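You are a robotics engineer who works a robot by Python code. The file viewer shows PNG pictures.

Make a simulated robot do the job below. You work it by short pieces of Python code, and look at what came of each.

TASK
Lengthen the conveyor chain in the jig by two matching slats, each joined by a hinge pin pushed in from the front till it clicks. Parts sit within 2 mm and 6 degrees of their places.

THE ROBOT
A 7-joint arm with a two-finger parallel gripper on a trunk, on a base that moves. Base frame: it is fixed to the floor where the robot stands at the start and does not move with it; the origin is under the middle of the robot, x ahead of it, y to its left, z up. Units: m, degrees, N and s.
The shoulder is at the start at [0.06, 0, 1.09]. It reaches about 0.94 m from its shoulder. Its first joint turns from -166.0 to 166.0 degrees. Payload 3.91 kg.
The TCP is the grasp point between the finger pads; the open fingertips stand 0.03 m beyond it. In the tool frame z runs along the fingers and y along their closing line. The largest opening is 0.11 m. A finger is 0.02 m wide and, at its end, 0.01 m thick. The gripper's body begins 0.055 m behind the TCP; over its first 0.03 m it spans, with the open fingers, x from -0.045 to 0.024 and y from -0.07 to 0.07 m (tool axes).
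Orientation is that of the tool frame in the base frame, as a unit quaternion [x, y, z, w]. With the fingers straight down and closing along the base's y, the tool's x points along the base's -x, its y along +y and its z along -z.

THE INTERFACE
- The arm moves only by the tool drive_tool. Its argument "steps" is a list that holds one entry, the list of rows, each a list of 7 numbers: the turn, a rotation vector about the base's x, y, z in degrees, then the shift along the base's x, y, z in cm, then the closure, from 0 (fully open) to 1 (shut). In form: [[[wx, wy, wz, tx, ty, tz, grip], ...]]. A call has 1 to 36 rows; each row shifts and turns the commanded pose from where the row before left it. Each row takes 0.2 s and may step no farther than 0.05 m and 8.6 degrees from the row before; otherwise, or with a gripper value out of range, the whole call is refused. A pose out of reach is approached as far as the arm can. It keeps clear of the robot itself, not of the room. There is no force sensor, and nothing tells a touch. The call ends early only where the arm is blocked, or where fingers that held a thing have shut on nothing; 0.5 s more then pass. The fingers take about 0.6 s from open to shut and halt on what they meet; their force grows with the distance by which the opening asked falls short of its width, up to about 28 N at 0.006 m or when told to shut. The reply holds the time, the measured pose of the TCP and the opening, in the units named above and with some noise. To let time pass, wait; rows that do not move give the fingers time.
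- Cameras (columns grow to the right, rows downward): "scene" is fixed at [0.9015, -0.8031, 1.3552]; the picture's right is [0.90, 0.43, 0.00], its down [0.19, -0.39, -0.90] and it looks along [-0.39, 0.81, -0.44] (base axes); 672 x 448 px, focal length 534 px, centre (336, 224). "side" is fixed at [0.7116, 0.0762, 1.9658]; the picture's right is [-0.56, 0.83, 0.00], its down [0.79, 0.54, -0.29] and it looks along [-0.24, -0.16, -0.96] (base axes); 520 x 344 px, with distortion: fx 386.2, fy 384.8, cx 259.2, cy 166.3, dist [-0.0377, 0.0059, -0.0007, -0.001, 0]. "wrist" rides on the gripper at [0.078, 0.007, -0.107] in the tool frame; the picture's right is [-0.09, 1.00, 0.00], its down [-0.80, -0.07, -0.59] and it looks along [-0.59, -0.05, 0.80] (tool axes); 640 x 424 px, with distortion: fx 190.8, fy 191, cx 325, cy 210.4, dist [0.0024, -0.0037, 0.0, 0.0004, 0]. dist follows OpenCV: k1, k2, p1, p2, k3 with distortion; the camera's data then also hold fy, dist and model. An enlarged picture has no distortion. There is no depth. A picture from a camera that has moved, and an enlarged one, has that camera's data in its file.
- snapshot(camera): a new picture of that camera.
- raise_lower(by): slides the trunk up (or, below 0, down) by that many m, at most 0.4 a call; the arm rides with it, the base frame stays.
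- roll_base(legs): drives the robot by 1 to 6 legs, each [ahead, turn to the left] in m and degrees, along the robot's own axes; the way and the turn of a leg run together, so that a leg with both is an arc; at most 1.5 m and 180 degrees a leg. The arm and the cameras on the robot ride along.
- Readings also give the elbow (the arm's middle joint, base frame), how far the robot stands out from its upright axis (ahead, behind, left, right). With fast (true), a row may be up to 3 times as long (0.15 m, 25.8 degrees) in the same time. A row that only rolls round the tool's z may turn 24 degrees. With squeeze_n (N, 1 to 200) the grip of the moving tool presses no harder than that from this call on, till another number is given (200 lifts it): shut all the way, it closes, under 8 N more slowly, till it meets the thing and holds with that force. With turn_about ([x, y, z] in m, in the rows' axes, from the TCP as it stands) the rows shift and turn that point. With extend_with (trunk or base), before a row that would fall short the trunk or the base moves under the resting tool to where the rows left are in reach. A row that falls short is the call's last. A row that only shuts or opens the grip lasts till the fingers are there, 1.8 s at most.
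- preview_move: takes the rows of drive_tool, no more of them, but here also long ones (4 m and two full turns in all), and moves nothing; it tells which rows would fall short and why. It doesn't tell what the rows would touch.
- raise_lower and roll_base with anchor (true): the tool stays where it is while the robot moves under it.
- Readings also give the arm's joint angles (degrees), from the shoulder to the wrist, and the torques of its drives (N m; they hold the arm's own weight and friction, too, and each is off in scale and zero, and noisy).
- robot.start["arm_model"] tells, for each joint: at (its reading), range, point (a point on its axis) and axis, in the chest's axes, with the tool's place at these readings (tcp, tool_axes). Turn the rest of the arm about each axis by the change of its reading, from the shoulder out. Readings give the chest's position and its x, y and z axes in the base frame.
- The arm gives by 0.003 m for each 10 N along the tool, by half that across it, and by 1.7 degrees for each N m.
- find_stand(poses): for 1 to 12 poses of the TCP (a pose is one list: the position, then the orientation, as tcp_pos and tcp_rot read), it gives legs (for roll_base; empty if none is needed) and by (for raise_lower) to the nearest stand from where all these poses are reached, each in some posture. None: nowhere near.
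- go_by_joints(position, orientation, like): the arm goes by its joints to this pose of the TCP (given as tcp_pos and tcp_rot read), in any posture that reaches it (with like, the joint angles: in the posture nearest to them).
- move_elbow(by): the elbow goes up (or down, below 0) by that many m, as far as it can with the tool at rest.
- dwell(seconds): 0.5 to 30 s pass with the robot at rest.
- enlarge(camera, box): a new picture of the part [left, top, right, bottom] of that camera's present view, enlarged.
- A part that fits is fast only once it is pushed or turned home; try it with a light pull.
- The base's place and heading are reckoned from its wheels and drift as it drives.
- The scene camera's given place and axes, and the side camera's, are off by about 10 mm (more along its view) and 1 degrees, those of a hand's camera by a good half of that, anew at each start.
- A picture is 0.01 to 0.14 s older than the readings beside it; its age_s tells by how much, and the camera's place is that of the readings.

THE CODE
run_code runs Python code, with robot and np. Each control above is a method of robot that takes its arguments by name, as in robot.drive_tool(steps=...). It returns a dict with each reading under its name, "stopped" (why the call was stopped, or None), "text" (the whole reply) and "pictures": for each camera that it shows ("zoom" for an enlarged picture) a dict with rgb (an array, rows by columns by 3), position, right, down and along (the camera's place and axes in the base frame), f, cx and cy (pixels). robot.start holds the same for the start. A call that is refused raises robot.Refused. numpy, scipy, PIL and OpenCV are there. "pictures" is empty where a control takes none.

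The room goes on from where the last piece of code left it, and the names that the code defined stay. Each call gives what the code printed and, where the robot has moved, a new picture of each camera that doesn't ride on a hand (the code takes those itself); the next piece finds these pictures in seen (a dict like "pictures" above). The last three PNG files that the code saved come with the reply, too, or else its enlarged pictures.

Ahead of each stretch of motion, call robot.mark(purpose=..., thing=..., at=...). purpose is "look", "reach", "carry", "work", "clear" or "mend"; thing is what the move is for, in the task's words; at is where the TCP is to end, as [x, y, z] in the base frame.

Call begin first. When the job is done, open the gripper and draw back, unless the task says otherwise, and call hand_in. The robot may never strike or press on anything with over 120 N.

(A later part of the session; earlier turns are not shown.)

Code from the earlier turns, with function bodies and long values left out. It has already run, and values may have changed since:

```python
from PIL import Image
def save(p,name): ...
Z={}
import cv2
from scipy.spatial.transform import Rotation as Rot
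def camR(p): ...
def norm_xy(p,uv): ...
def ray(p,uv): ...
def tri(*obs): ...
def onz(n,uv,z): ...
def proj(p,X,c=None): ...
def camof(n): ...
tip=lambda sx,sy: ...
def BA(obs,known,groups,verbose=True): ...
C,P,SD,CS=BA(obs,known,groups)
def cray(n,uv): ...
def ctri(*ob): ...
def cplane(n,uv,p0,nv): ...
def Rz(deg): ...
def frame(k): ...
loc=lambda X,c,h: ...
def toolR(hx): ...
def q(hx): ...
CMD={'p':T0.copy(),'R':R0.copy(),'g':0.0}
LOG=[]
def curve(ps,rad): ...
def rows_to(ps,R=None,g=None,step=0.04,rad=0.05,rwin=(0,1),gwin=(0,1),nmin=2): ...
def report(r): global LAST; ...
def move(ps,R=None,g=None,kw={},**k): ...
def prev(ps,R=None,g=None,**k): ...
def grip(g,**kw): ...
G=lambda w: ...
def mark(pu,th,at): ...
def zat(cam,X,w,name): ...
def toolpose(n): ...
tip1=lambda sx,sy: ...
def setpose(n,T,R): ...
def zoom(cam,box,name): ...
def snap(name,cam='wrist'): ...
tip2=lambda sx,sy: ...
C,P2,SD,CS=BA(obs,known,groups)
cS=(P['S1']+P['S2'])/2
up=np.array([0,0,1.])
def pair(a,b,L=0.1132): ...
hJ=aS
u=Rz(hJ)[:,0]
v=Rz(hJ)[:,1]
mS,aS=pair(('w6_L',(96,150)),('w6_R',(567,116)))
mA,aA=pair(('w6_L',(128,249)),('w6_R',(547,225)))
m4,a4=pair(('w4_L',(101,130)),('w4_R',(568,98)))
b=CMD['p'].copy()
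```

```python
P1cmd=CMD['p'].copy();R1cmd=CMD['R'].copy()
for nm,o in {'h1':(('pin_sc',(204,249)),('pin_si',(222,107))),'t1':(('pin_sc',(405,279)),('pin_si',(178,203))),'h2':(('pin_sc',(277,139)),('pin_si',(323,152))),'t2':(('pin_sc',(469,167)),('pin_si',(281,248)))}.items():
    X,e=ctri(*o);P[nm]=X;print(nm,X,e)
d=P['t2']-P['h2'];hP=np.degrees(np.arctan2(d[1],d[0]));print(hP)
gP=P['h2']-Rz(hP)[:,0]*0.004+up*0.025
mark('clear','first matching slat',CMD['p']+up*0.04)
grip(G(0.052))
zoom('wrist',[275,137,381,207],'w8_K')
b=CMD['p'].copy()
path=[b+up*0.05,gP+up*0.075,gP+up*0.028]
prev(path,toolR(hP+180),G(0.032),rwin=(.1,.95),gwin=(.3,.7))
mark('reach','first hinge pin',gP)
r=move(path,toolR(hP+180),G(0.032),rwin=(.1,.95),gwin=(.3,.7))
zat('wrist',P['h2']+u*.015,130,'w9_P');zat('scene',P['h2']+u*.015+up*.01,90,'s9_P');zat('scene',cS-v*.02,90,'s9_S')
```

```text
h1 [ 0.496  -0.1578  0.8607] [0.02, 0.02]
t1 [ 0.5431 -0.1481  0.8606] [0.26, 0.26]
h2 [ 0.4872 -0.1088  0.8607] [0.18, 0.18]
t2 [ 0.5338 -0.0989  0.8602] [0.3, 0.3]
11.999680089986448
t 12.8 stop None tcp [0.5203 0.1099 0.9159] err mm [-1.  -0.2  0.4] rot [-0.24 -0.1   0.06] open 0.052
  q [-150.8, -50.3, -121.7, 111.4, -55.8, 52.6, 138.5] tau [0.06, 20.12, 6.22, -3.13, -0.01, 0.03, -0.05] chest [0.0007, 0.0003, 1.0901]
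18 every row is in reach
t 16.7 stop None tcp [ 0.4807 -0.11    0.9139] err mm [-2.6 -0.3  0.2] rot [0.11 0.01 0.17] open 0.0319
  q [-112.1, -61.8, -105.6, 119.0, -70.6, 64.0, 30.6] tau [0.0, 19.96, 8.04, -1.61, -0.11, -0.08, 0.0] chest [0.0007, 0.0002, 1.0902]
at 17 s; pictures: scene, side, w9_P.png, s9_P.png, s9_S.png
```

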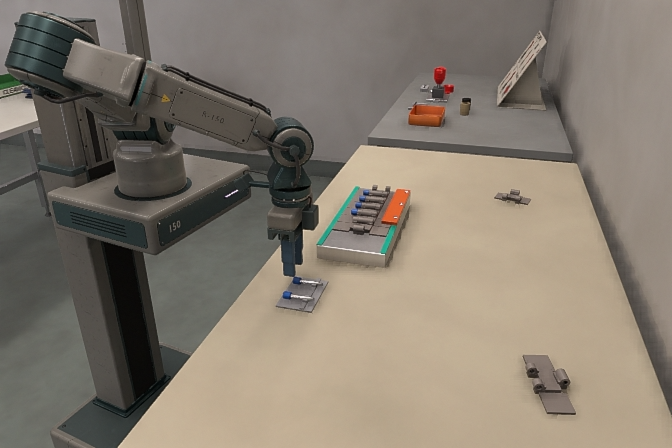

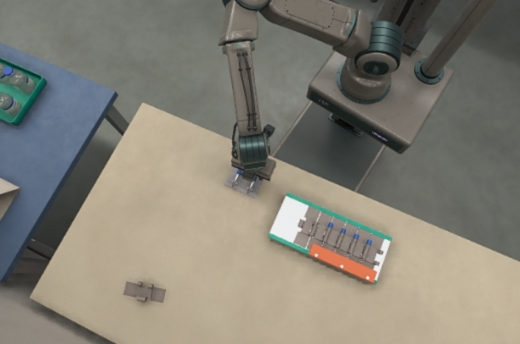

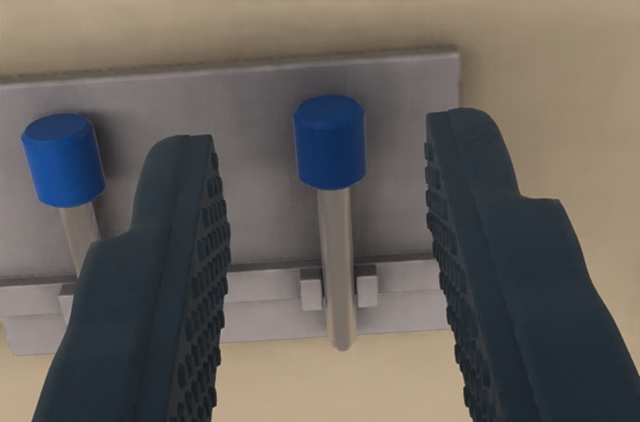

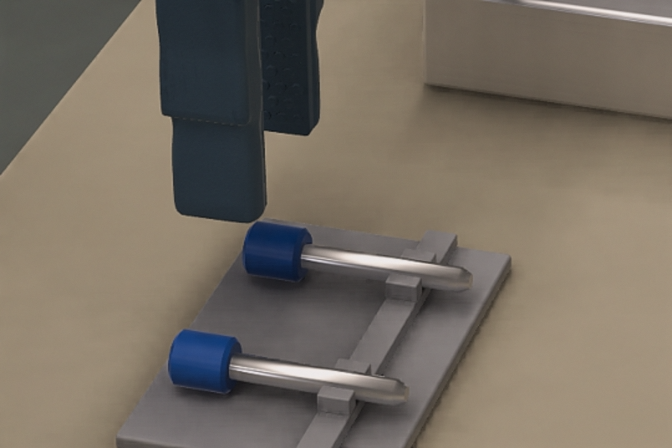

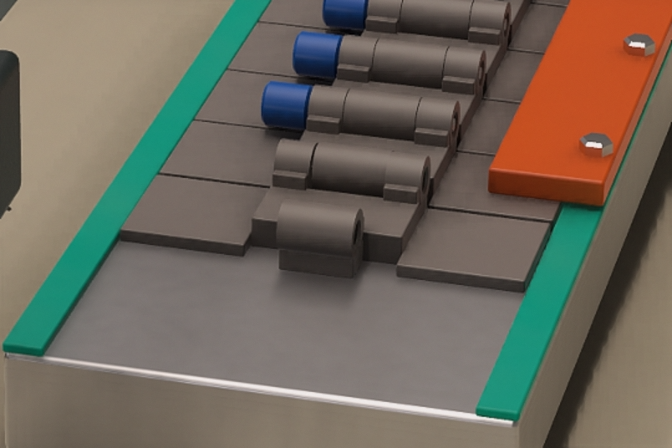

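```python
tl=lambda X:(CMD['R'].T@(X-CMD['p'])*1000).round(1)
print((Z['w9_P']['raw'][0]-Z['w9_P']['position'])*1000)
for k,a,b in [('head',('w9_P',(330,143)),('s9_P',(277,250))),('tip',('w9_P',(342,346)),('s9_P',(469,278))),('head1',('w9_P',(64,161)),('s9_P',(204,360))),('tray',('w9_P',(459,51)),('s9_P',(263,219))),('post',('w9_P',(322,309)),('s9_P',(422,277)))]:
    X,e=ctri(a,b);print(k,X,tl(X),e)
print(proj(Z['s9_P'],CMD['p']+CMD['R']@[-.01,.016,.03],C[0]))
print(tl(cplane('s9_P',(308,136),CMD['p']+CMD['R']@[0,.016,0],CMD['R'][:,1])))
for uv in [(317,190),(349,189),(327,330),(356,328),(293,115),(365,111),(298,178),(366,174),(329,108),(342,348)]: print(uv,tl(cplane('w9_P',uv,[0,0,.8607],up)))
for uv in [(212,134),(426,113)]: print('tips',uv,tl(cplane('w9_P',uv,CMD['p']-up*.03,up)))
for uv in [(248,247),(305,255),(470,278)]: print('sc',uv,tl(cplane('s9_P',uv,CMD['p'],CMD['R'][:,1])))
```

```text
[-1.0751  0.9343  0.3468]
head [ 0.4875 -0.108   0.8611] [-4.4  0.7 52.5] [0.92, 0.92]
tip [ 0.5349 -0.0993  0.8614] [-52.6  -0.6  52.2] [0.64, 0.64]
head1 [ 0.4965 -0.1566  0.8609] [ -3.1 -48.6  52.8] [1.14, 1.14]
tray [ 0.4707 -0.0865  0.8535] [ 7.6 25.3 60.1] [0.85, 0.85]
post [ 0.5251 -0.1047  0.862 ] [-41.9  -3.9  51.6] [0.6, 0.6]
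[[318.8208 139.3358]]
[-7.3 16.  29.5]
(317, 190) [-15.2  -2.1  53. ]
(349, 189) [-15.6   4.   53. ]
(327, 330) [-49.2  -3.1  53. ]
(356, 328) [-49.3   3.1  53. ]
(293, 115) [ 0.7 -5.  53. ]
(365, 111) [ 0.2  8.  53. ]
(298, 178) [-12.2  -5.4  53. ]
(366, 174) [-12.7   7.4  53. ]
(329, 108) [ 1.4  1.6 53. ]
(342, 348) [-54.5  -0.3  53. ]
tips (212, 134) [  9.6 -16.5  30. ]
tips (426, 113) [ 9.9 16.7 30. ]
sc (248, 247) [ 3.6  0.  53. ]
sc (305, 255) [-10.9   0.   53. ]
sc (470, 278) [-52.2  -0.   53.1]
at 17 s; pictures: none, as the robot has not moved
```

```python
gP=CMD['p']+CMD['R']@[-0.0003,0.0012,0.0275]
mark('reach','first hinge pin',gP)
r=move([gP],toolR(hJ+180),G(0.026),step=0.012)
zat('scene',P['h2']+u*.015+up*.01,90,'s10_P')
grip(1.0)
zoom('wrist',[275,160,381,230],'w11_P');zat('scene',P['h2']+u*.015+up*.01,90,'s11_P')
```

```text
t 18.1 stop None tcp [ 0.4833 -0.1087  0.8869] err mm [-0.1 -0.3  0.7] rot [-0.01  0.11 -0.02] open 0.0268
  q [-113.7, -64.4, -108.6, 119.0, -74.3, 62.4, 34.3] tau [-0.18, 20.84, 8.09, -1.77, 0.03, 0.06, -0.05] chest [0.0006, 0.0002, 1.09]
t 18.7 stop None tcp [ 0.4834 -0.1087  0.8869] err mm [ 0.  -0.3  0.7] rot [-0.01  0.11 -0.02] open 0.0118
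  q [-113.8, -64.4, -108.6, 119.0, -74.3, 62.5, 34.3] tau [0.16, 19.86, 7.78, -1.4, -0.04, -0.04, -0.03] chest [0.0006, 0.0002, 1.09]
at 19 s; pictures: scene, side, s10_P.png, w11_P.png, s11_P.png
```

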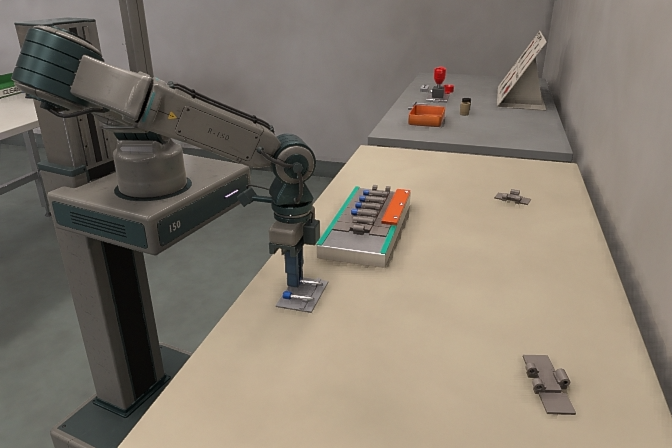

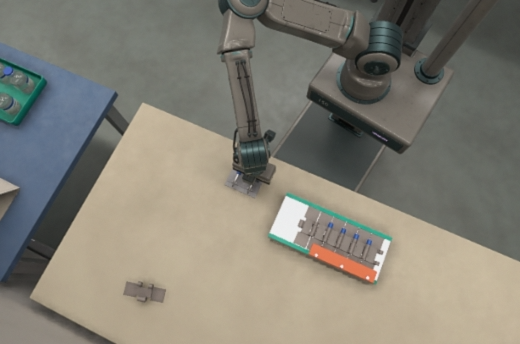

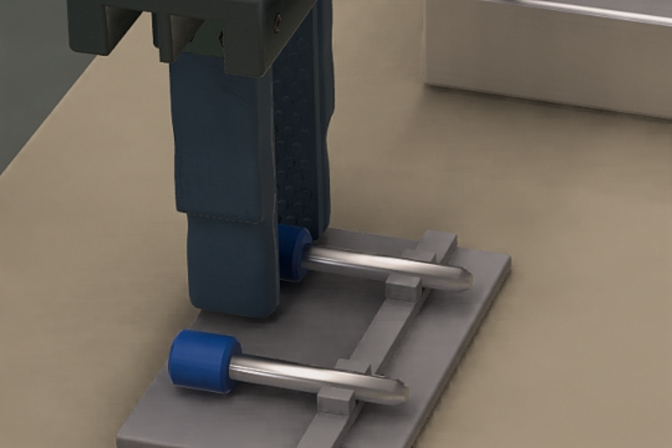

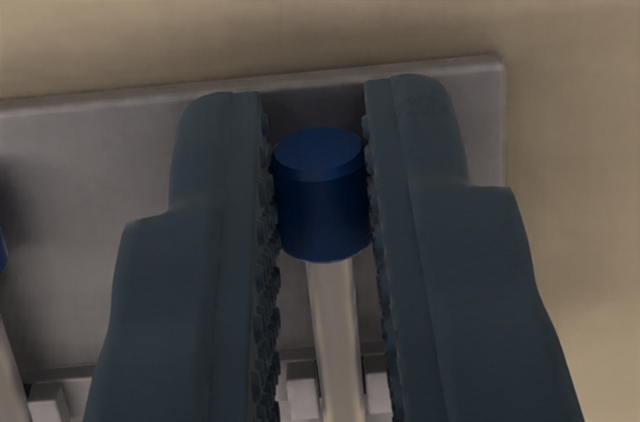

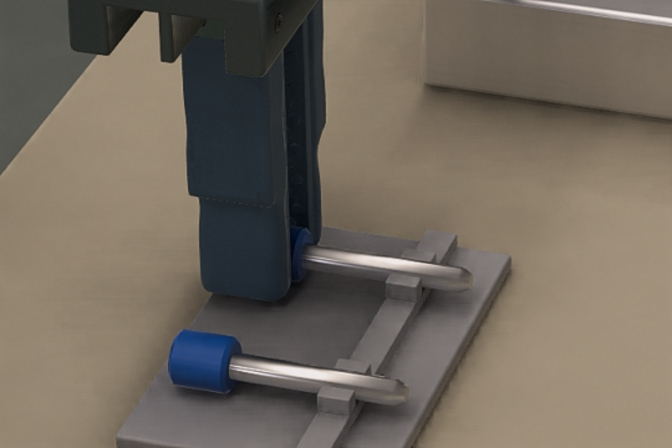

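```python
TG_P=CMD['p'].copy()
H1=np.array([0.5200,0.1170,0.8828])+up*0.0085
pre=H1-u*0.0807+up*0.025
path=[CMD['p']+up*0.055,pre+up*0.025-v*0.01,pre]
prev(path)
mark('carry','first hinge pin',pre)
r=move(path,rad=0.04)
zoom('wrist',[275,175,381,245],'w12_P');zat('scene',H1-u*.03,80,'s12_P');zat('side',H1-u*.03,80,'d12_P')
```

```text
9 every row is in reach
t 21.1 stop None tcp [0.4364 0.1019 0.9169] err mm [-4.2 -0.6  0.6] rot [-0.01  0.11 -0.02] open 0.0118
  q [-138.2, -57.6, -104.9, 127.4, -70.2, 60.0, 65.6] tau [0.57, 17.8, 7.33, -1.53, -0.09, -0.09, 0.01] chest [0.0007, 0.0002, 1.0902]
at 21 s; pictures: scene, side, w12_P.png, s12_P.png, d12_P.png
```

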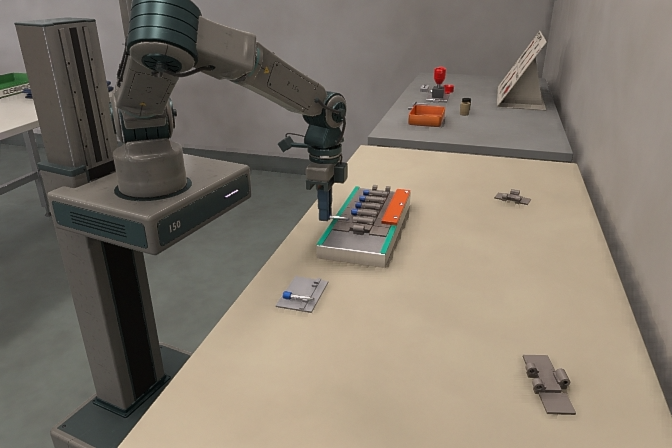

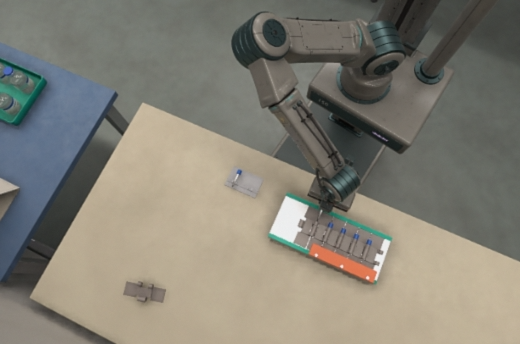

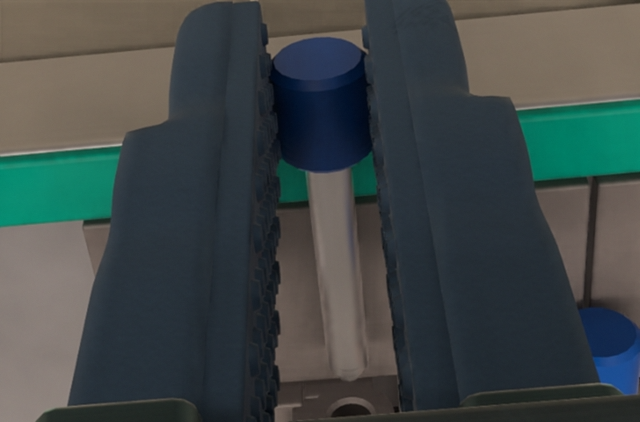

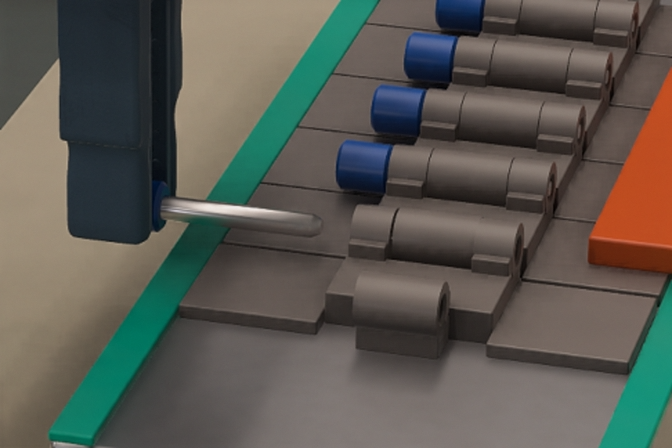

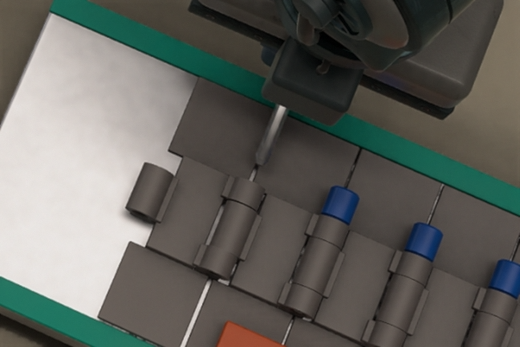

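```python
hl=lambda X:loc(X,H1,hJ)
print('tcp',hl(CMD['p']),(Z['w12_P']['raw'][0]-Z['w12_P']['position'])*1000)
for nm,uv in [('root',(165,209)),('tip',(319,226)),('kn',(435,239)),('farhole',(519,247)),('far wing corner',(627,358)),('near',(178,306))]:
    print(nm,hl(cplane('s12_P',uv,H1,v)))
print('next head',hl(cplane('s12_P',(363,166),H1+v*.0381,v)))
for nm,uv in [('root',(329,173)),('mid',(346,355)),('tip',(350,376)),('hole',(351,411)),('next head face',(602,333))]:
    print('w',nm,hl(cplane('w12_P',uv,H1,up)))
for nm,uv in [('root',(281,108)),('tip',(260,166)),('kn',(248,192)),('kn2',(218,262)),('next head',(341,204))]:
    print('d',nm,hl(cplane('d12_P',uv,H1,up)))
def crop(n,box,name,s=4):
    im=Image.fromarray(Z[n]['rgb'].astype(np.uint8)).crop(box);im.resize((im.width*s,im.height*s),Image.BICUBIC).save(name+'.png')
def overlay(n,lines,name,s=2,box=None):
    im=cv2.resize(np.ascontiguousarray(Z[n]['rgb'].astype(np.uint8)),None,fx=s,fy=s,interpolation=cv2.INTER_CUBIC)
    for L,col in lines:
        pp=proj(Z[n],np.array(L),C[camof(n)])*s
        cv2.polylines(im,[np.round(pp*16).astype(np.int32)],False,col,1,cv2.LINE_AA,4)
    if box: im=im[box[1]*s:box[3]*s,box[0]*s:box[2]*s]
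    Image.fromarray(im).save(name+'.png')
def circ(c,r): return [c+r*(np.cos(t)*v+np.sin(t)*up) for t in np.linspace(0,2*np.pi,40)]
overlay('s12_P',[([H1-u*.08,H1+u*.03],(255,255,0))]+[(circ(H1+u*a,.0068),(255,0,0)) for a in(-.0215,.0205)],'ov',3,(130,130,580,330))
```

```text
tcp [-80.7   0.   25. ] [-2.4244 -0.4755  1.1   ]
root [-74.3  -0.   -1.7]
tip [-33.4  -0.   -1.3]
kn [-3.1  0.  -1. ]
farhole [18.6 -0.  -0.4]
far wing corner [ 47.3  -0.  -27.7]
near [-71.   -0.  -29.1]
next head [-31.5  38.1  -0.9]
w root [-66.6   0.2   0. ]
w mid [-32.7  -0.    0. ]
w tip [-28.2   0.3   0. ]
w hole [-20.5  -0.1   0. ]
w next head face [-33.3  38.6   0. ]
d root [-58.9  -2.9   0. ]
d tip [-31.9  -1.7   0. ]
d kn [-19.4  -2.2   0. ]
d kn2 [13.4 -2.7  0. ]
d next head [-31.   35.9   0. ]
at 21 s; pictures: ov.png
```

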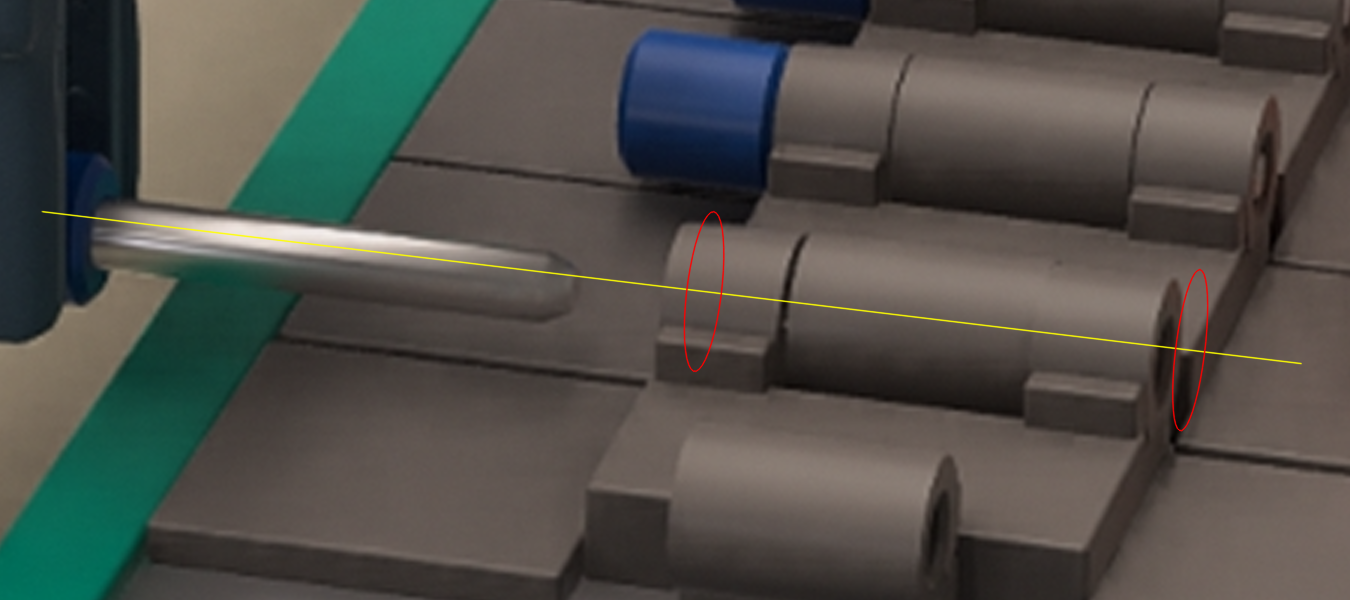

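```python
b=CMD['p'].copy()
mark('work','first hinge pin',b+u*0.051+up*0.0004)
r=move([b+u*0.004+up*0.0004,b+u*0.017+up*0.0004],step=0.005,rad=0.002)
zoom('wrist',[275,175,381,245],'w13_P');zat('scene',H1-u*.03,80,'s13_P');zat('side',H1-u*.03,80,'d13_P')
```

```text
t 22.5 stop None tcp [0.4554 0.1067 0.917 ] err mm [-1.9  1.1  0.3] rot [-0.01  0.11 -0.14] open 0.0118
  q [-139.8, -58.5, -105.7, 124.1, -69.7, 61.0, 63.7] tau [-0.29, 18.21, 7.38, -1.89, -0.15, -0.12, 0.0] chest [0.0007, 0.0004, 1.0901]
at 22 s; pictures: scene, side, w13_P.png, s13_P.png, d13_P.png
```

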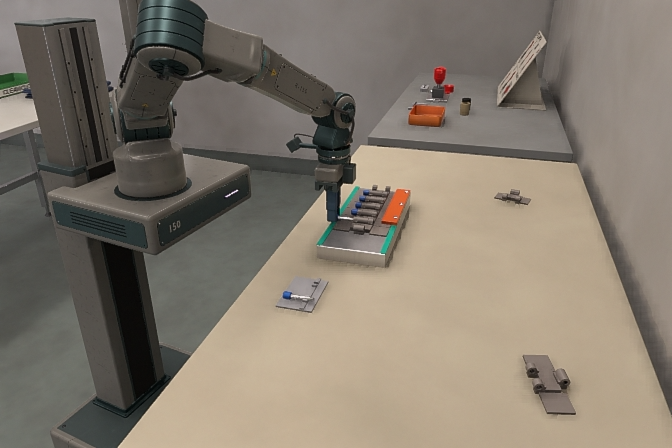

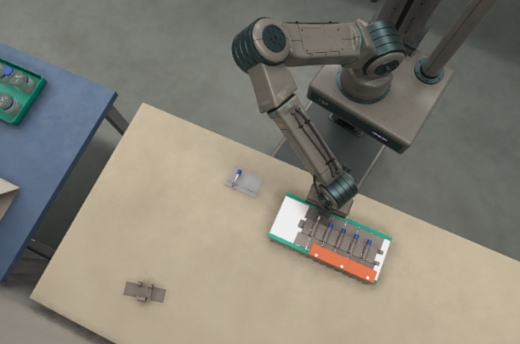

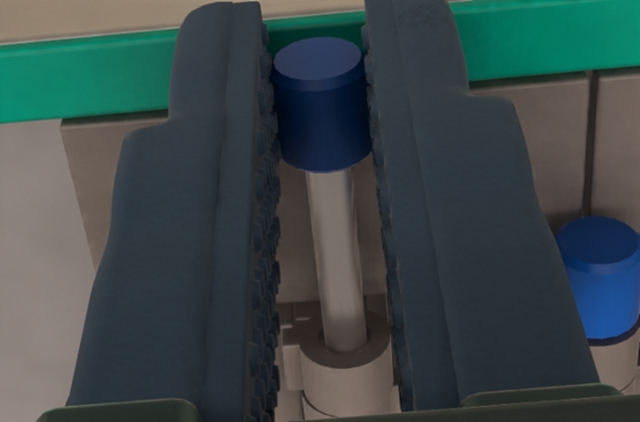

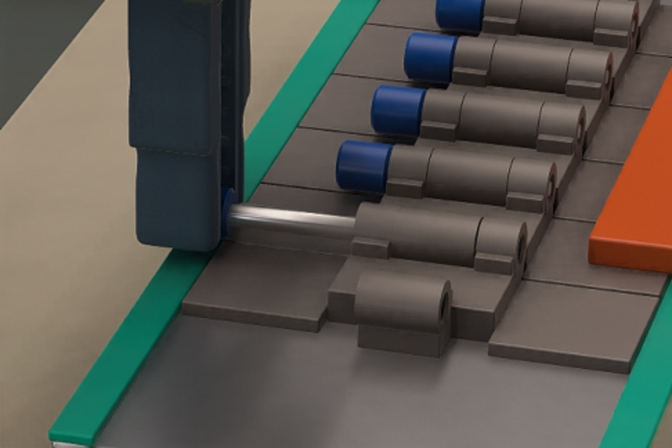

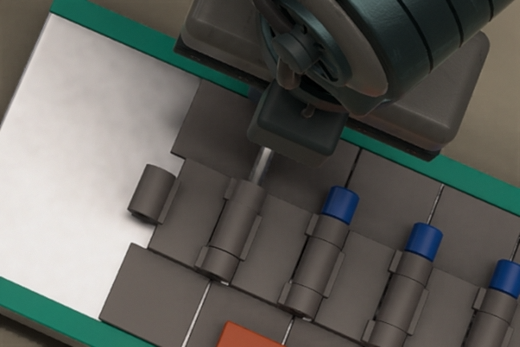

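```python
def track(n0,n1,uv,h=14,srch=12,guess=(0,0)):
    a=cv2.cvtColor(Z[n0]['rgb'].astype(np.uint8),cv2.COLOR_RGB2GRAY).astype(np.float32);b=cv2.cvtColor(Z[n1]['rgb'].astype(np.uint8),cv2.COLOR_RGB2GRAY).astype(np.float32)
    x,y=uv;t=a[y-h:y+h,x-h:x+h];x+=guess[0];y+=guess[1];w=b[y-h-srch:y+h+srch,x-h-srch:x+h+srch]
    m=cv2.matchTemplate(w,t,cv2.TM_CCOEFF_NORMED);m2=cv2.resize(m,None,fx=10,fy=10,interpolation=cv2.INTER_CUBIC);_,s,_,l=cv2.minMaxLoc(m2)
    return ((np.array(l)+.5)/10-.5-srch+guess).round(1),round(s,2)
for uv in [(183,308),(318,323),(627,360),(490,348),(440,350),(340,160)]: print('sc',uv,track('s12_P','s13_P',uv))
for uv in [(199,80),(172,150),(130,243),(135,205),(341,204)]: print('si',uv,track('d12_P','d13_P',uv))
print('finger',track('s12_P','s13_P',(162,207),guess=(68,6)))
for nm,uv in [('root',(234,214)),('in',(352,227))]: print(nm,hl(cplane('s13_P',uv,H1,v)))
for n,uv in [('w12_P',(602,333)),('w13_P',(597,240)),('w12_P',(594,177)),('w13_P',(593,72)),('w12_P',(82,222)),('w13_P',(61,119)),('w13_P',(344,341))]: print(n,hl(cplane(n,uv,H1-up*(0 if uv[1]>230 else .0095),up)))
crop('s12_P',(200,170,560,340),'c0',3);crop('s13_P',(200,170,560,340),'c1',3)
```

```text
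sc (183, 308) (array([ 2.3, -2.8]), 0.97)
sc (318, 323) (array([ 2.3, -1.8]), 0.99)
sc (627, 360) (array([ 0.6, -0.8]), 0.96)
sc (490, 348) (array([ 1.8, -1.3]), 0.99)
sc (440, 350) (array([ 1.6, -1.6]), 0.99)
sc (340, 160) (array([ 0.2, -0.4]), 0.97)
si (199, 80) (array([3.2, 1.7]), 0.97)
si (172, 150) (array([2.6, 1.8]), 1.0)
si (130, 243) (array([1.4, 1.4]), 1.0)
si (135, 205) (array([1.9, 1.4]), 1.0)
si (341, 204) (array([0.3, 0.2]), 0.96)
finger (array([68.6,  6.6]), 0.87)
root [-55.9  -0.   -0.8]
in [-24.8  -0.   -0.4]
w12_P [-33.3  38.6   0. ]
w13_P [-34.   36.9   0. ]
w12_P [-55.4  38.2  -9.5]
w13_P [-55.8  37.2  -9.5]
w12_P [-54.9 -37.5  -9.5]
w13_P [-55.7 -36.7  -9.5]
w13_P [-18.3  -0.1   0. ]
at 22 s; pictures: c0.png, c1.png
```

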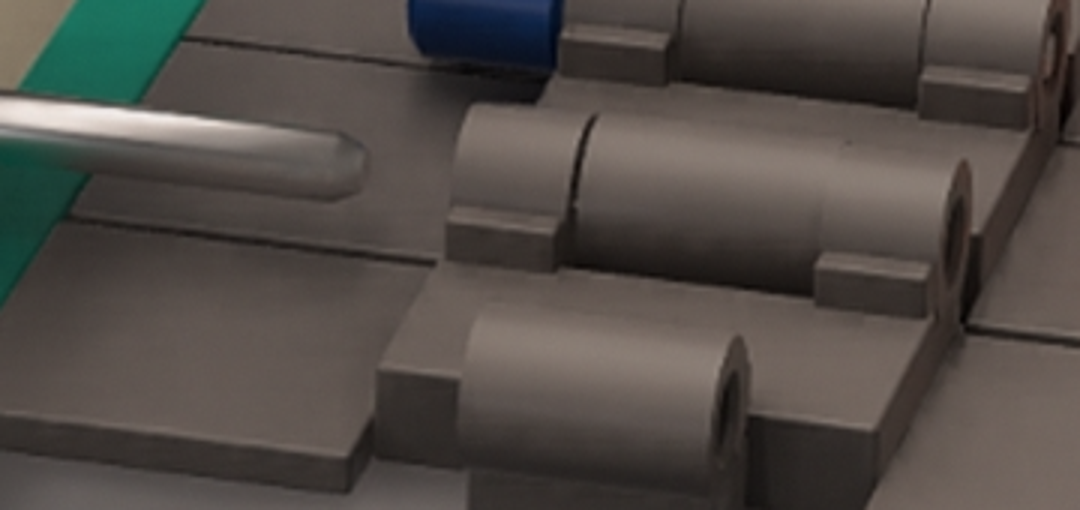

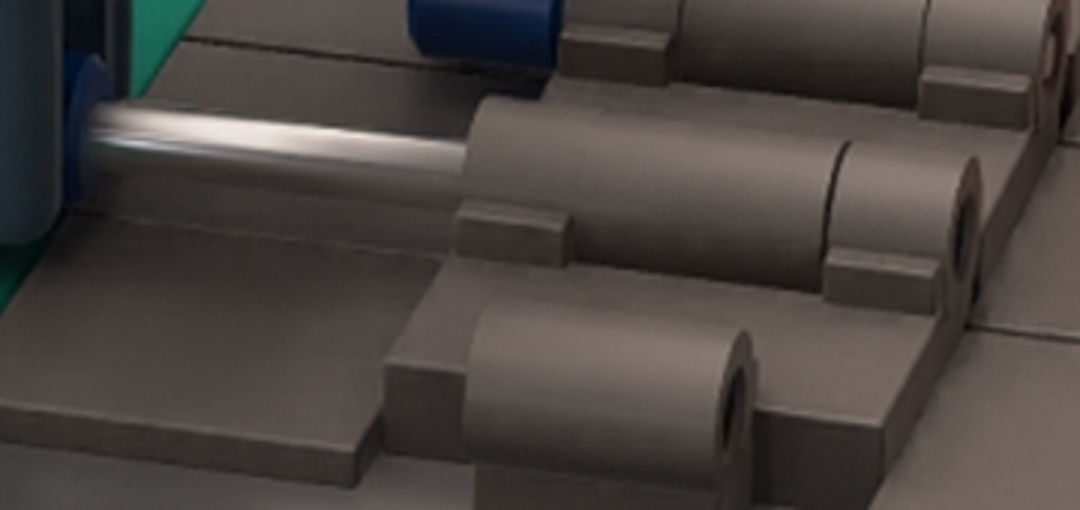

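```python
b=CMD['p'].copy()
r=move([b+u*0.0015-v*0.0009,b+u*0.025-v*0.0009-up*0.0001],step=0.005,rad=0.001)
zoom('wrist',[275,175,381,245],'w14_P');zat('scene',H1-u*.03,80,'s14_P');zat('side',H1-u*.03,80,'d14_P')
for uv in [(183,308),(318,323),(627,360),(490,348),(440,350),(340,160)]: print('sc',uv,track('s12_P','s14_P',uv))
for uv in [(172,150),(130,243),(135,205),(341,204)]: print('si',uv,track('d12_P','d14_P',uv))
```

```text
t 24.2 stop None tcp [0.4787 0.1092 0.9179] err mm [-3.4  0.   1.3] rot [0.08 0.35 0.09] open 0.0118
  q [-141.5, -59.9, -106.6, 119.3, -68.6, 62.6, 60.4] tau [0.85, 20.64, 7.95, -4.21, -1.37, -0.57, 0.06] chest [0.0001, 0.0003, 1.0901]
sc (183, 308) (array([ 1.8, -0.7]), 0.76)
sc (318, 323) (array([3.4, 0.2]), 0.96)
sc (627, 360) (array([ 1.3, -1.2]), 0.89)
sc (490, 348) (array([ 3.9, -0.6]), 0.99)
sc (440, 350) (array([ 4.1, -0.6]), 0.98)
sc (340, 160) (array([ 2.2, -2.6]), 0.82)
si (172, 150) (array([-12.4, -12.4]), 0.71)
si (130, 243) (array([0.6, 2.3]), 0.98)
si (135, 205) (array([0.4, 2.4]), 0.99)
si (341, 204) (array([1.3, 0.6]), 0.68)
at 24 s; pictures: scene, side, w14_P.png, s14_P.png, d14_P.png
```

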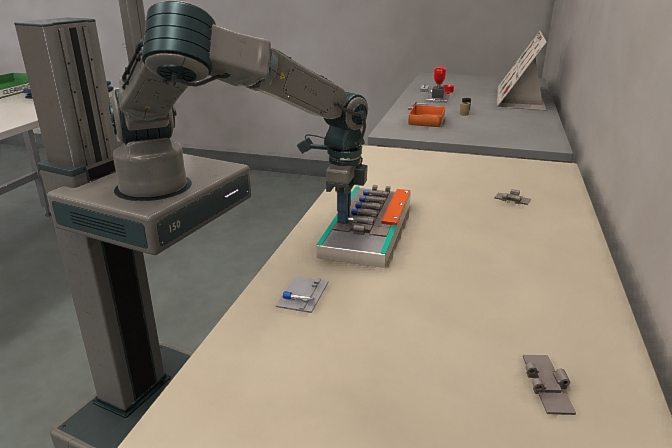

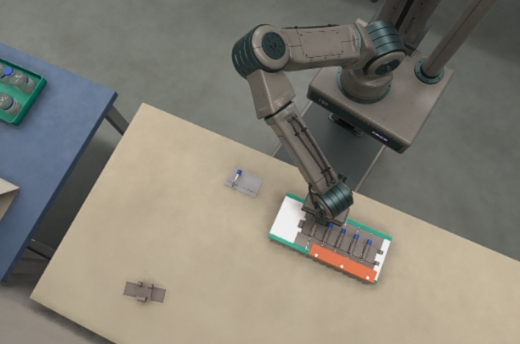

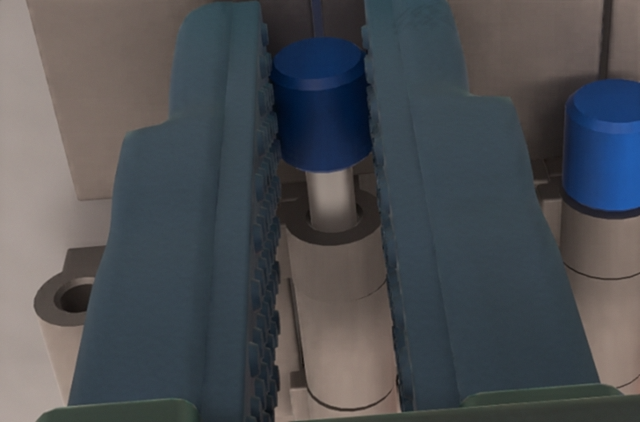

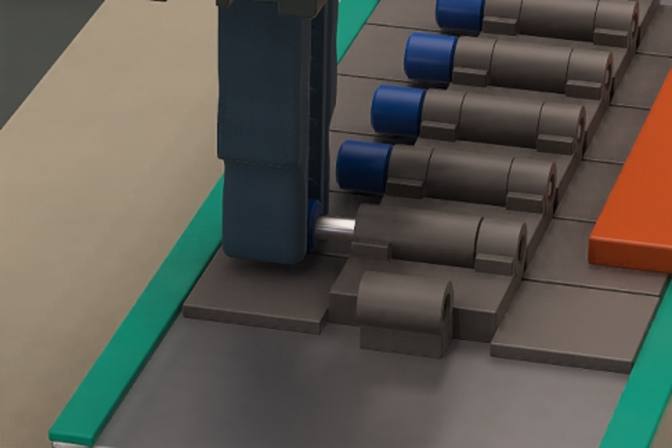

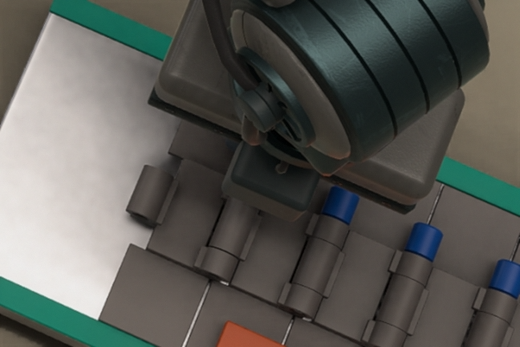

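```python
AM=robot.start['arm_model']
def fk(qd):
    R=np.eye(3);t=np.zeros(3);ax=[];pt=[]
    for a,p,q0,qq in zip(AM['axis'],AM['point'],AM['at'],qd):
        a=np.array(a)/np.linalg.norm(a);p=np.array(p);ax.append(R@a);pt.append(R@p+t)
        Ri=Rot.from_rotvec(a*np.radians(qq-q0)).as_matrix();t=t+R@(p-Ri@p);R=R@Ri
    return np.array(ax),np.array(pt),R@AM['tcp']+t,R@np.array(AM['tool_axes']).T
def gravreg(qd):
    ax,pt,tcp,R=fk(qd);cols=[]
    for k,X in [(3,pt[3]),(3,pt[2]),(4,pt[5]),(4,pt[4]),(7,tcp)]:
        cols.append([np.dot(ax[j],np.cross(X-pt[j],up)) if j<k else 0 for j in range(7)])
    return np.c_[np.array(cols).T,np.eye(7)]
free=[robot.start]+[l[1] for l in LOG[:-2]]
A_=np.vstack([gravreg(f['joint angles']) for f in free]);y_=np.concatenate([f['joint torques'] for f in free])
Wt=np.tile(1/np.array([.4,.5,.3,.2,.06,.06,.04]),len(free))
gp=np.linalg.lstsq(A_*Wt[:,None],y_*Wt,rcond=1e-6)[0];print((A_@gp-y_).reshape(-1,7).std(0))
def force(r=None):
    r=r or LAST;ax,pt,tcp,R=fk(r['joint angles']);X=tcp+R[:,2]*.025
    J=np.array([np.cross(a,X-p) for a,p in zip(ax,pt)]);t=np.array(r['joint torques'])-gravreg(r['joint angles'])@gp
    F=np.linalg.lstsq(J*Wt[:7,None],t*Wt[:7],rcond=None)[0];return (Rz(hJ).T@F).round(1)
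for l in LOG[-4:]: print(force(l[1]), loc(fk(l[1]['joint angles'])[2]+l[1]['chest position'],l[0]['p'],hJ))
r=move([CMD['p']+u*0.006],step=0.002);print(force())
zoom('wrist',[275,175,381,245],'w15_P');zat('scene',H1-u*.03,80,'s15_P')
```

```text
[0.2529 0.7578 0.1685 0.2699 0.0494 0.0535 0.0281]
[ 0.2 -0.2 -1.1] [ 0.   1.1 -0.1]
[ 0.3  0.1 -0.9] [-2.5  0.5  1.3]
[ 0.7  0.2 -1.3] [-2.   1.7  0.4]
[ 6.7 -1.1 -1.6] [-3.7  0.9  0.5]
t 25.5 stop None tcp [0.4839 0.1101 0.917 ] err mm [-4.1 -0.1  0.4] rot [0.09 0.24 0.21] open 0.0118
  q [-142.1, -60.2, -106.9, 118.1, -68.7, 62.8, 60.1] tau [0.14, 19.7, 7.53, -3.58, -1.14, -0.69, -0.05] chest [-0.0015, 0.0004, 1.0906]
[ 6.  -0.1 -4. ]
at 26 s; pictures: scene, side, w15_P.png, s15_P.png
```

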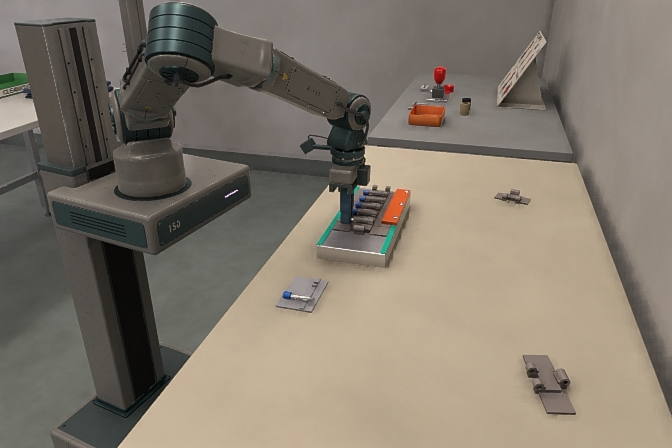

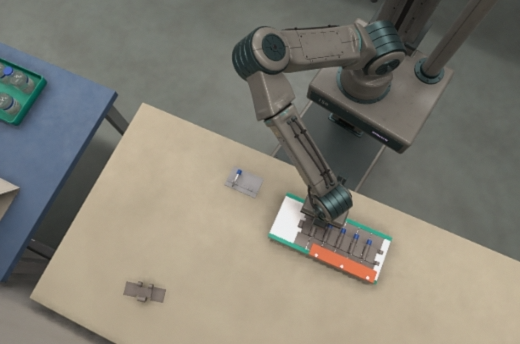

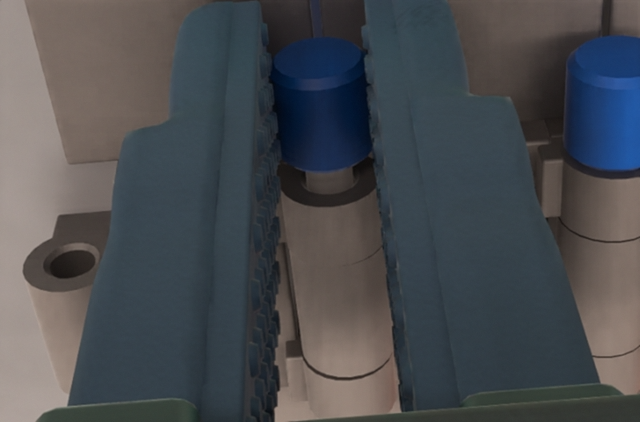

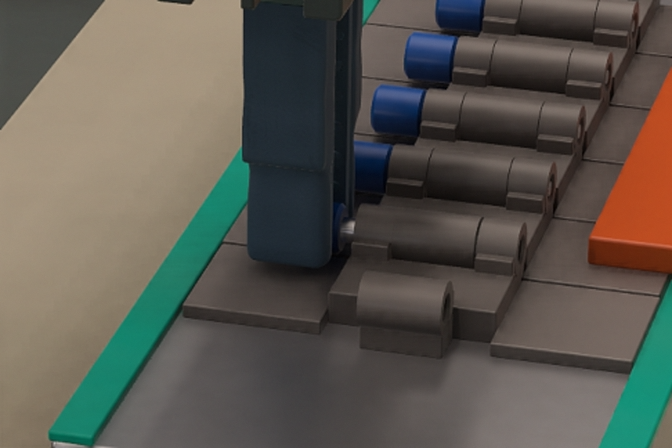

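```python
mark('work','first hinge pin',CMD['p']+u*0.005)
r=move([CMD['p']+u*0.006],step=0.002);print(force())
zoom('wrist',[275,175,381,245],'w16_P');zat('scene',H1-u*.03,80,'s16_P');zat('side',H1-u*.03,80,'d16_P')
```

```text
t 26.6 stop None tcp [0.4888 0.1118 0.9181] err mm [-5.1  0.5  1.5] rot [-0.04  0.46 -0.02] open 0.0118
  q [-142.6, -60.5, -107.1, 117.0, -68.3, 63.4, 59.4] tau [-0.33, 20.64, 8.36, -5.11, -1.58, -1.02, -0.08] chest [-0.0016, 0.0004, 1.0905]
[ 8.6  0.1 -2.1]
at 27 s; pictures: scene, side, w16_P.png, s16_P.png, d16_P.png
```

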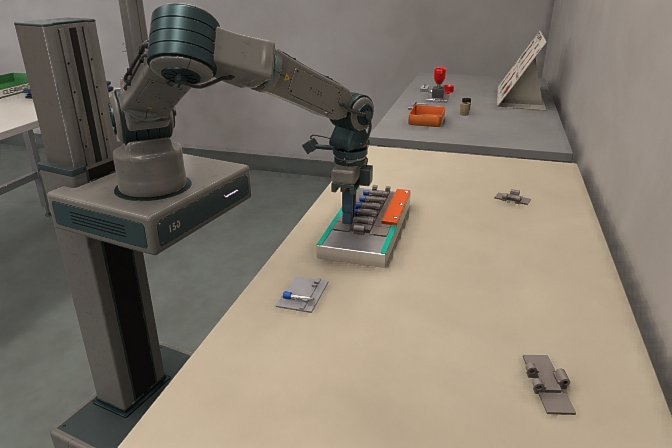

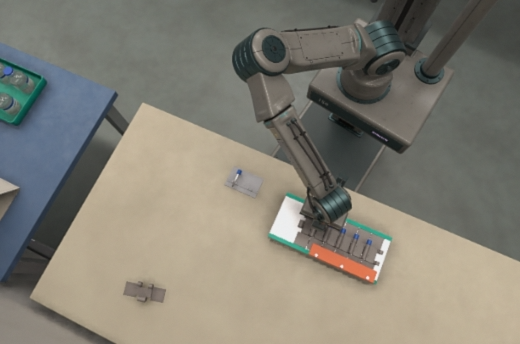

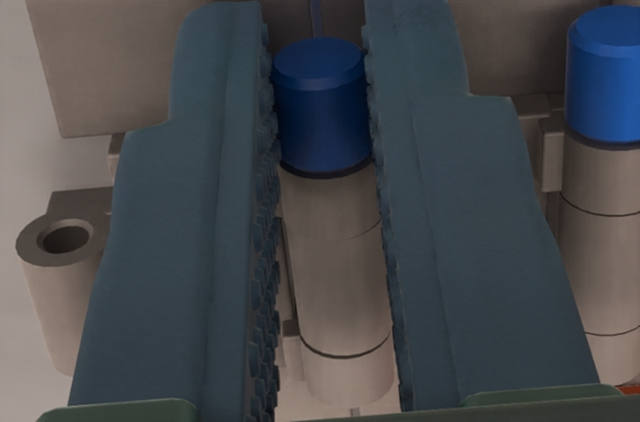

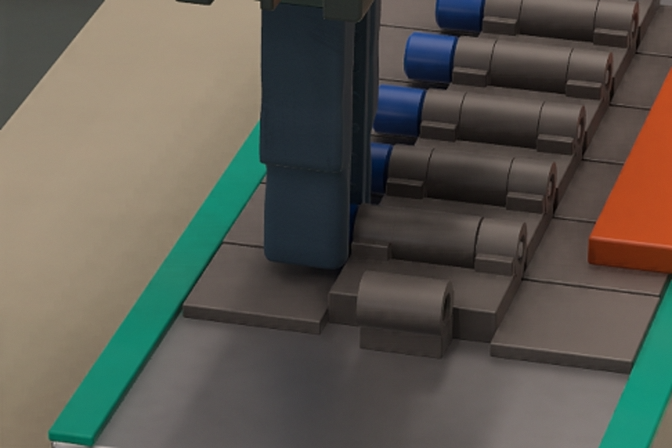

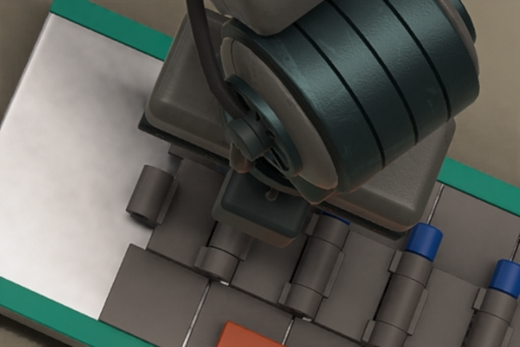

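```python
r=move([CMD['p']+u*0.003],step=0.002);print(force())
zoom('wrist',[275,175,381,245],'w17_P');zat('scene',H1-u*.03,80,'s17_P')
print(track('w16_P','w17_P',(62,238)),track('w16_P','w17_P',(320,60),h=30),track('s16_P','s17_P',(268,255)))
```

```text
t 27.1 stop None tcp [0.489  0.1118 0.9182] err mm [-7.8 -0.1  1.6] rot [-0.06  0.68  0.21] open 0.0118
  q [-142.7, -60.7, -107.1, 116.7, -68.0, 63.7, 58.9] tau [0.3, 21.68, 8.78, -6.82, -2.71, -1.64, -0.08] chest [-0.0027, 0.0009, 1.0915]
[14.3 -0.3 -3.5]
(array([-0.2, -0.4]), 1.0) (array([ 0.3, -0.2]), 0.98) (array([ 0.2, -0.1]), 1.0)
at 27 s; pictures: scene, side, w17_P.png, s17_P.png
```

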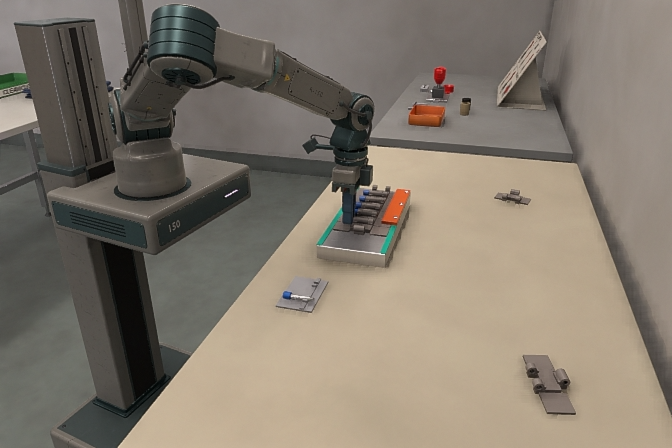

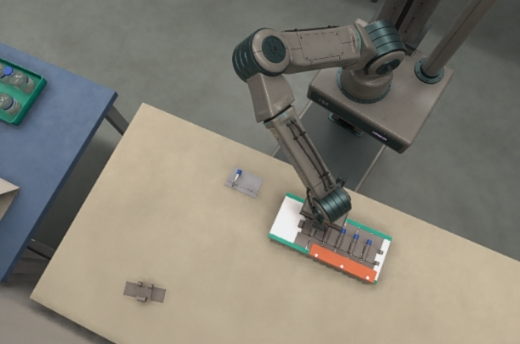

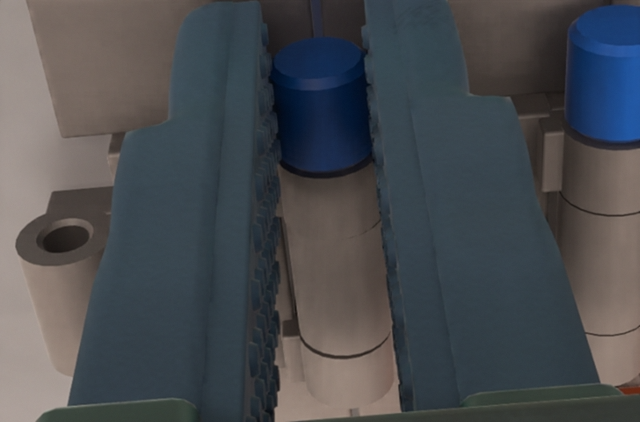

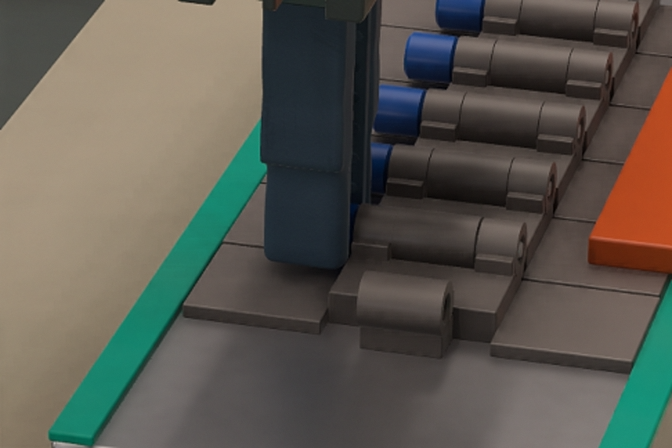

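```python
mark('work','first hinge pin',CMD['p']-u*0.0115)
r=move([CMD['p']-u*0.0115],step=0.004);print(force())
zoom('wrist',[275,175,381,245],'w18_P');zat('scene',H1-u*.03,80,'s18_P')
print(track('w16_P','w18_P',(62,238)),track('w16_P','w18_P',(320,60),h=30),track('s16_P','s18_P',(268,255)))
```

```text
t 28.1 stop None tcp [0.4874 0.1109 0.916 ] err mm [ 1.9  1.1 -0.6] rot [ 0.03 -0.34  0.09] open 0.0118
  q [-142.1, -60.0, -106.9, 118.2, -68.9, 62.4, 60.2] tau [0.19, 20.15, 8.32, 0.02, 1.17, 0.72, 0.02] chest [0.0011, -0.0002, 1.0896]
[-6.5 -0.1  4.7]
(array([0.7, 0.7]), 1.0) (array([ 0.2, -0.1]), 0.98) (array([-3.8, -0.7]), 0.99)
at 28 s; pictures: scene, side, w18_P.png, s18_P.png
```

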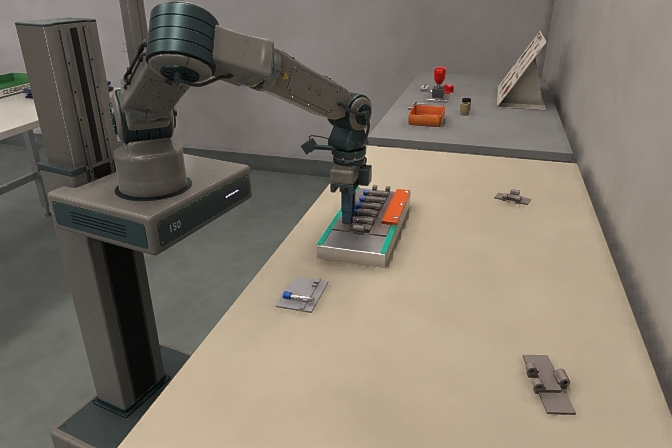

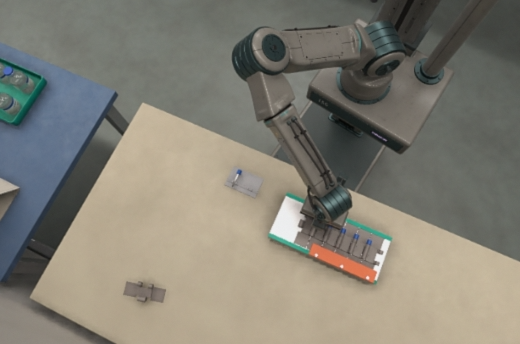

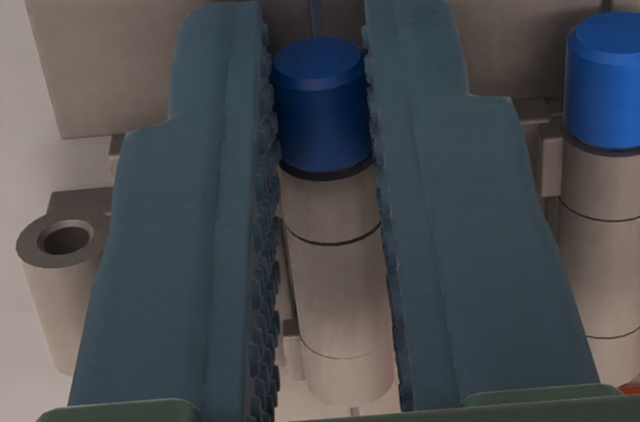

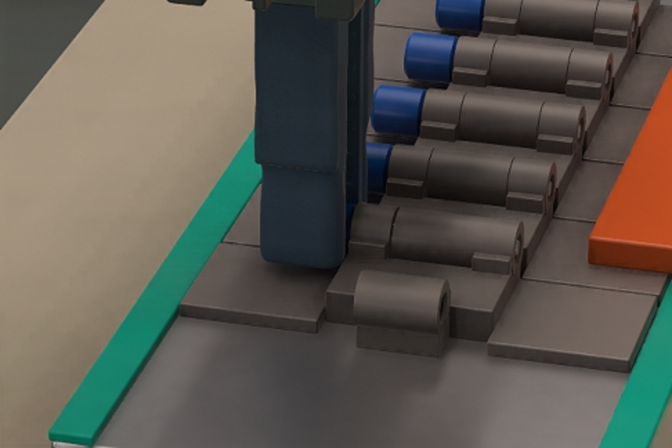

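```python
r=move([CMD['p']-u*0.002],step=0.002);print(force())
zoom('wrist',[275,175,381,245],'w19_P');zat('scene',H1-u*.03,80,'s19_P')
print(track('w16_P','w19_P',(62,238)),track('w16_P','w19_P',(320,60),h=30),track('s16_P','s19_P',(268,255)))
```

```text
t 28.8 stop None tcp [0.4859 0.1108 0.9182] err mm [2.3 1.4 1.6] rot [ 0.37 -0.31  0.09] open 0.0118
  q [-141.7, -59.8, -106.8, 118.7, -69.1, 62.1, 60.3] tau [0.97, 19.5, 6.84, -0.02, 0.99, 1.08, 0.06] chest [0.0007, -0.0002, 1.0897]
[-6.4 -2.   2.2]
(array([ 9.4, 12.4]), 0.94) (array([0.4, 0.4]), 0.98) (array([-12.4,  -1.4]), 0.95)
at 29 s; pictures: scene, side, w19_P.png, s19_P.png
```

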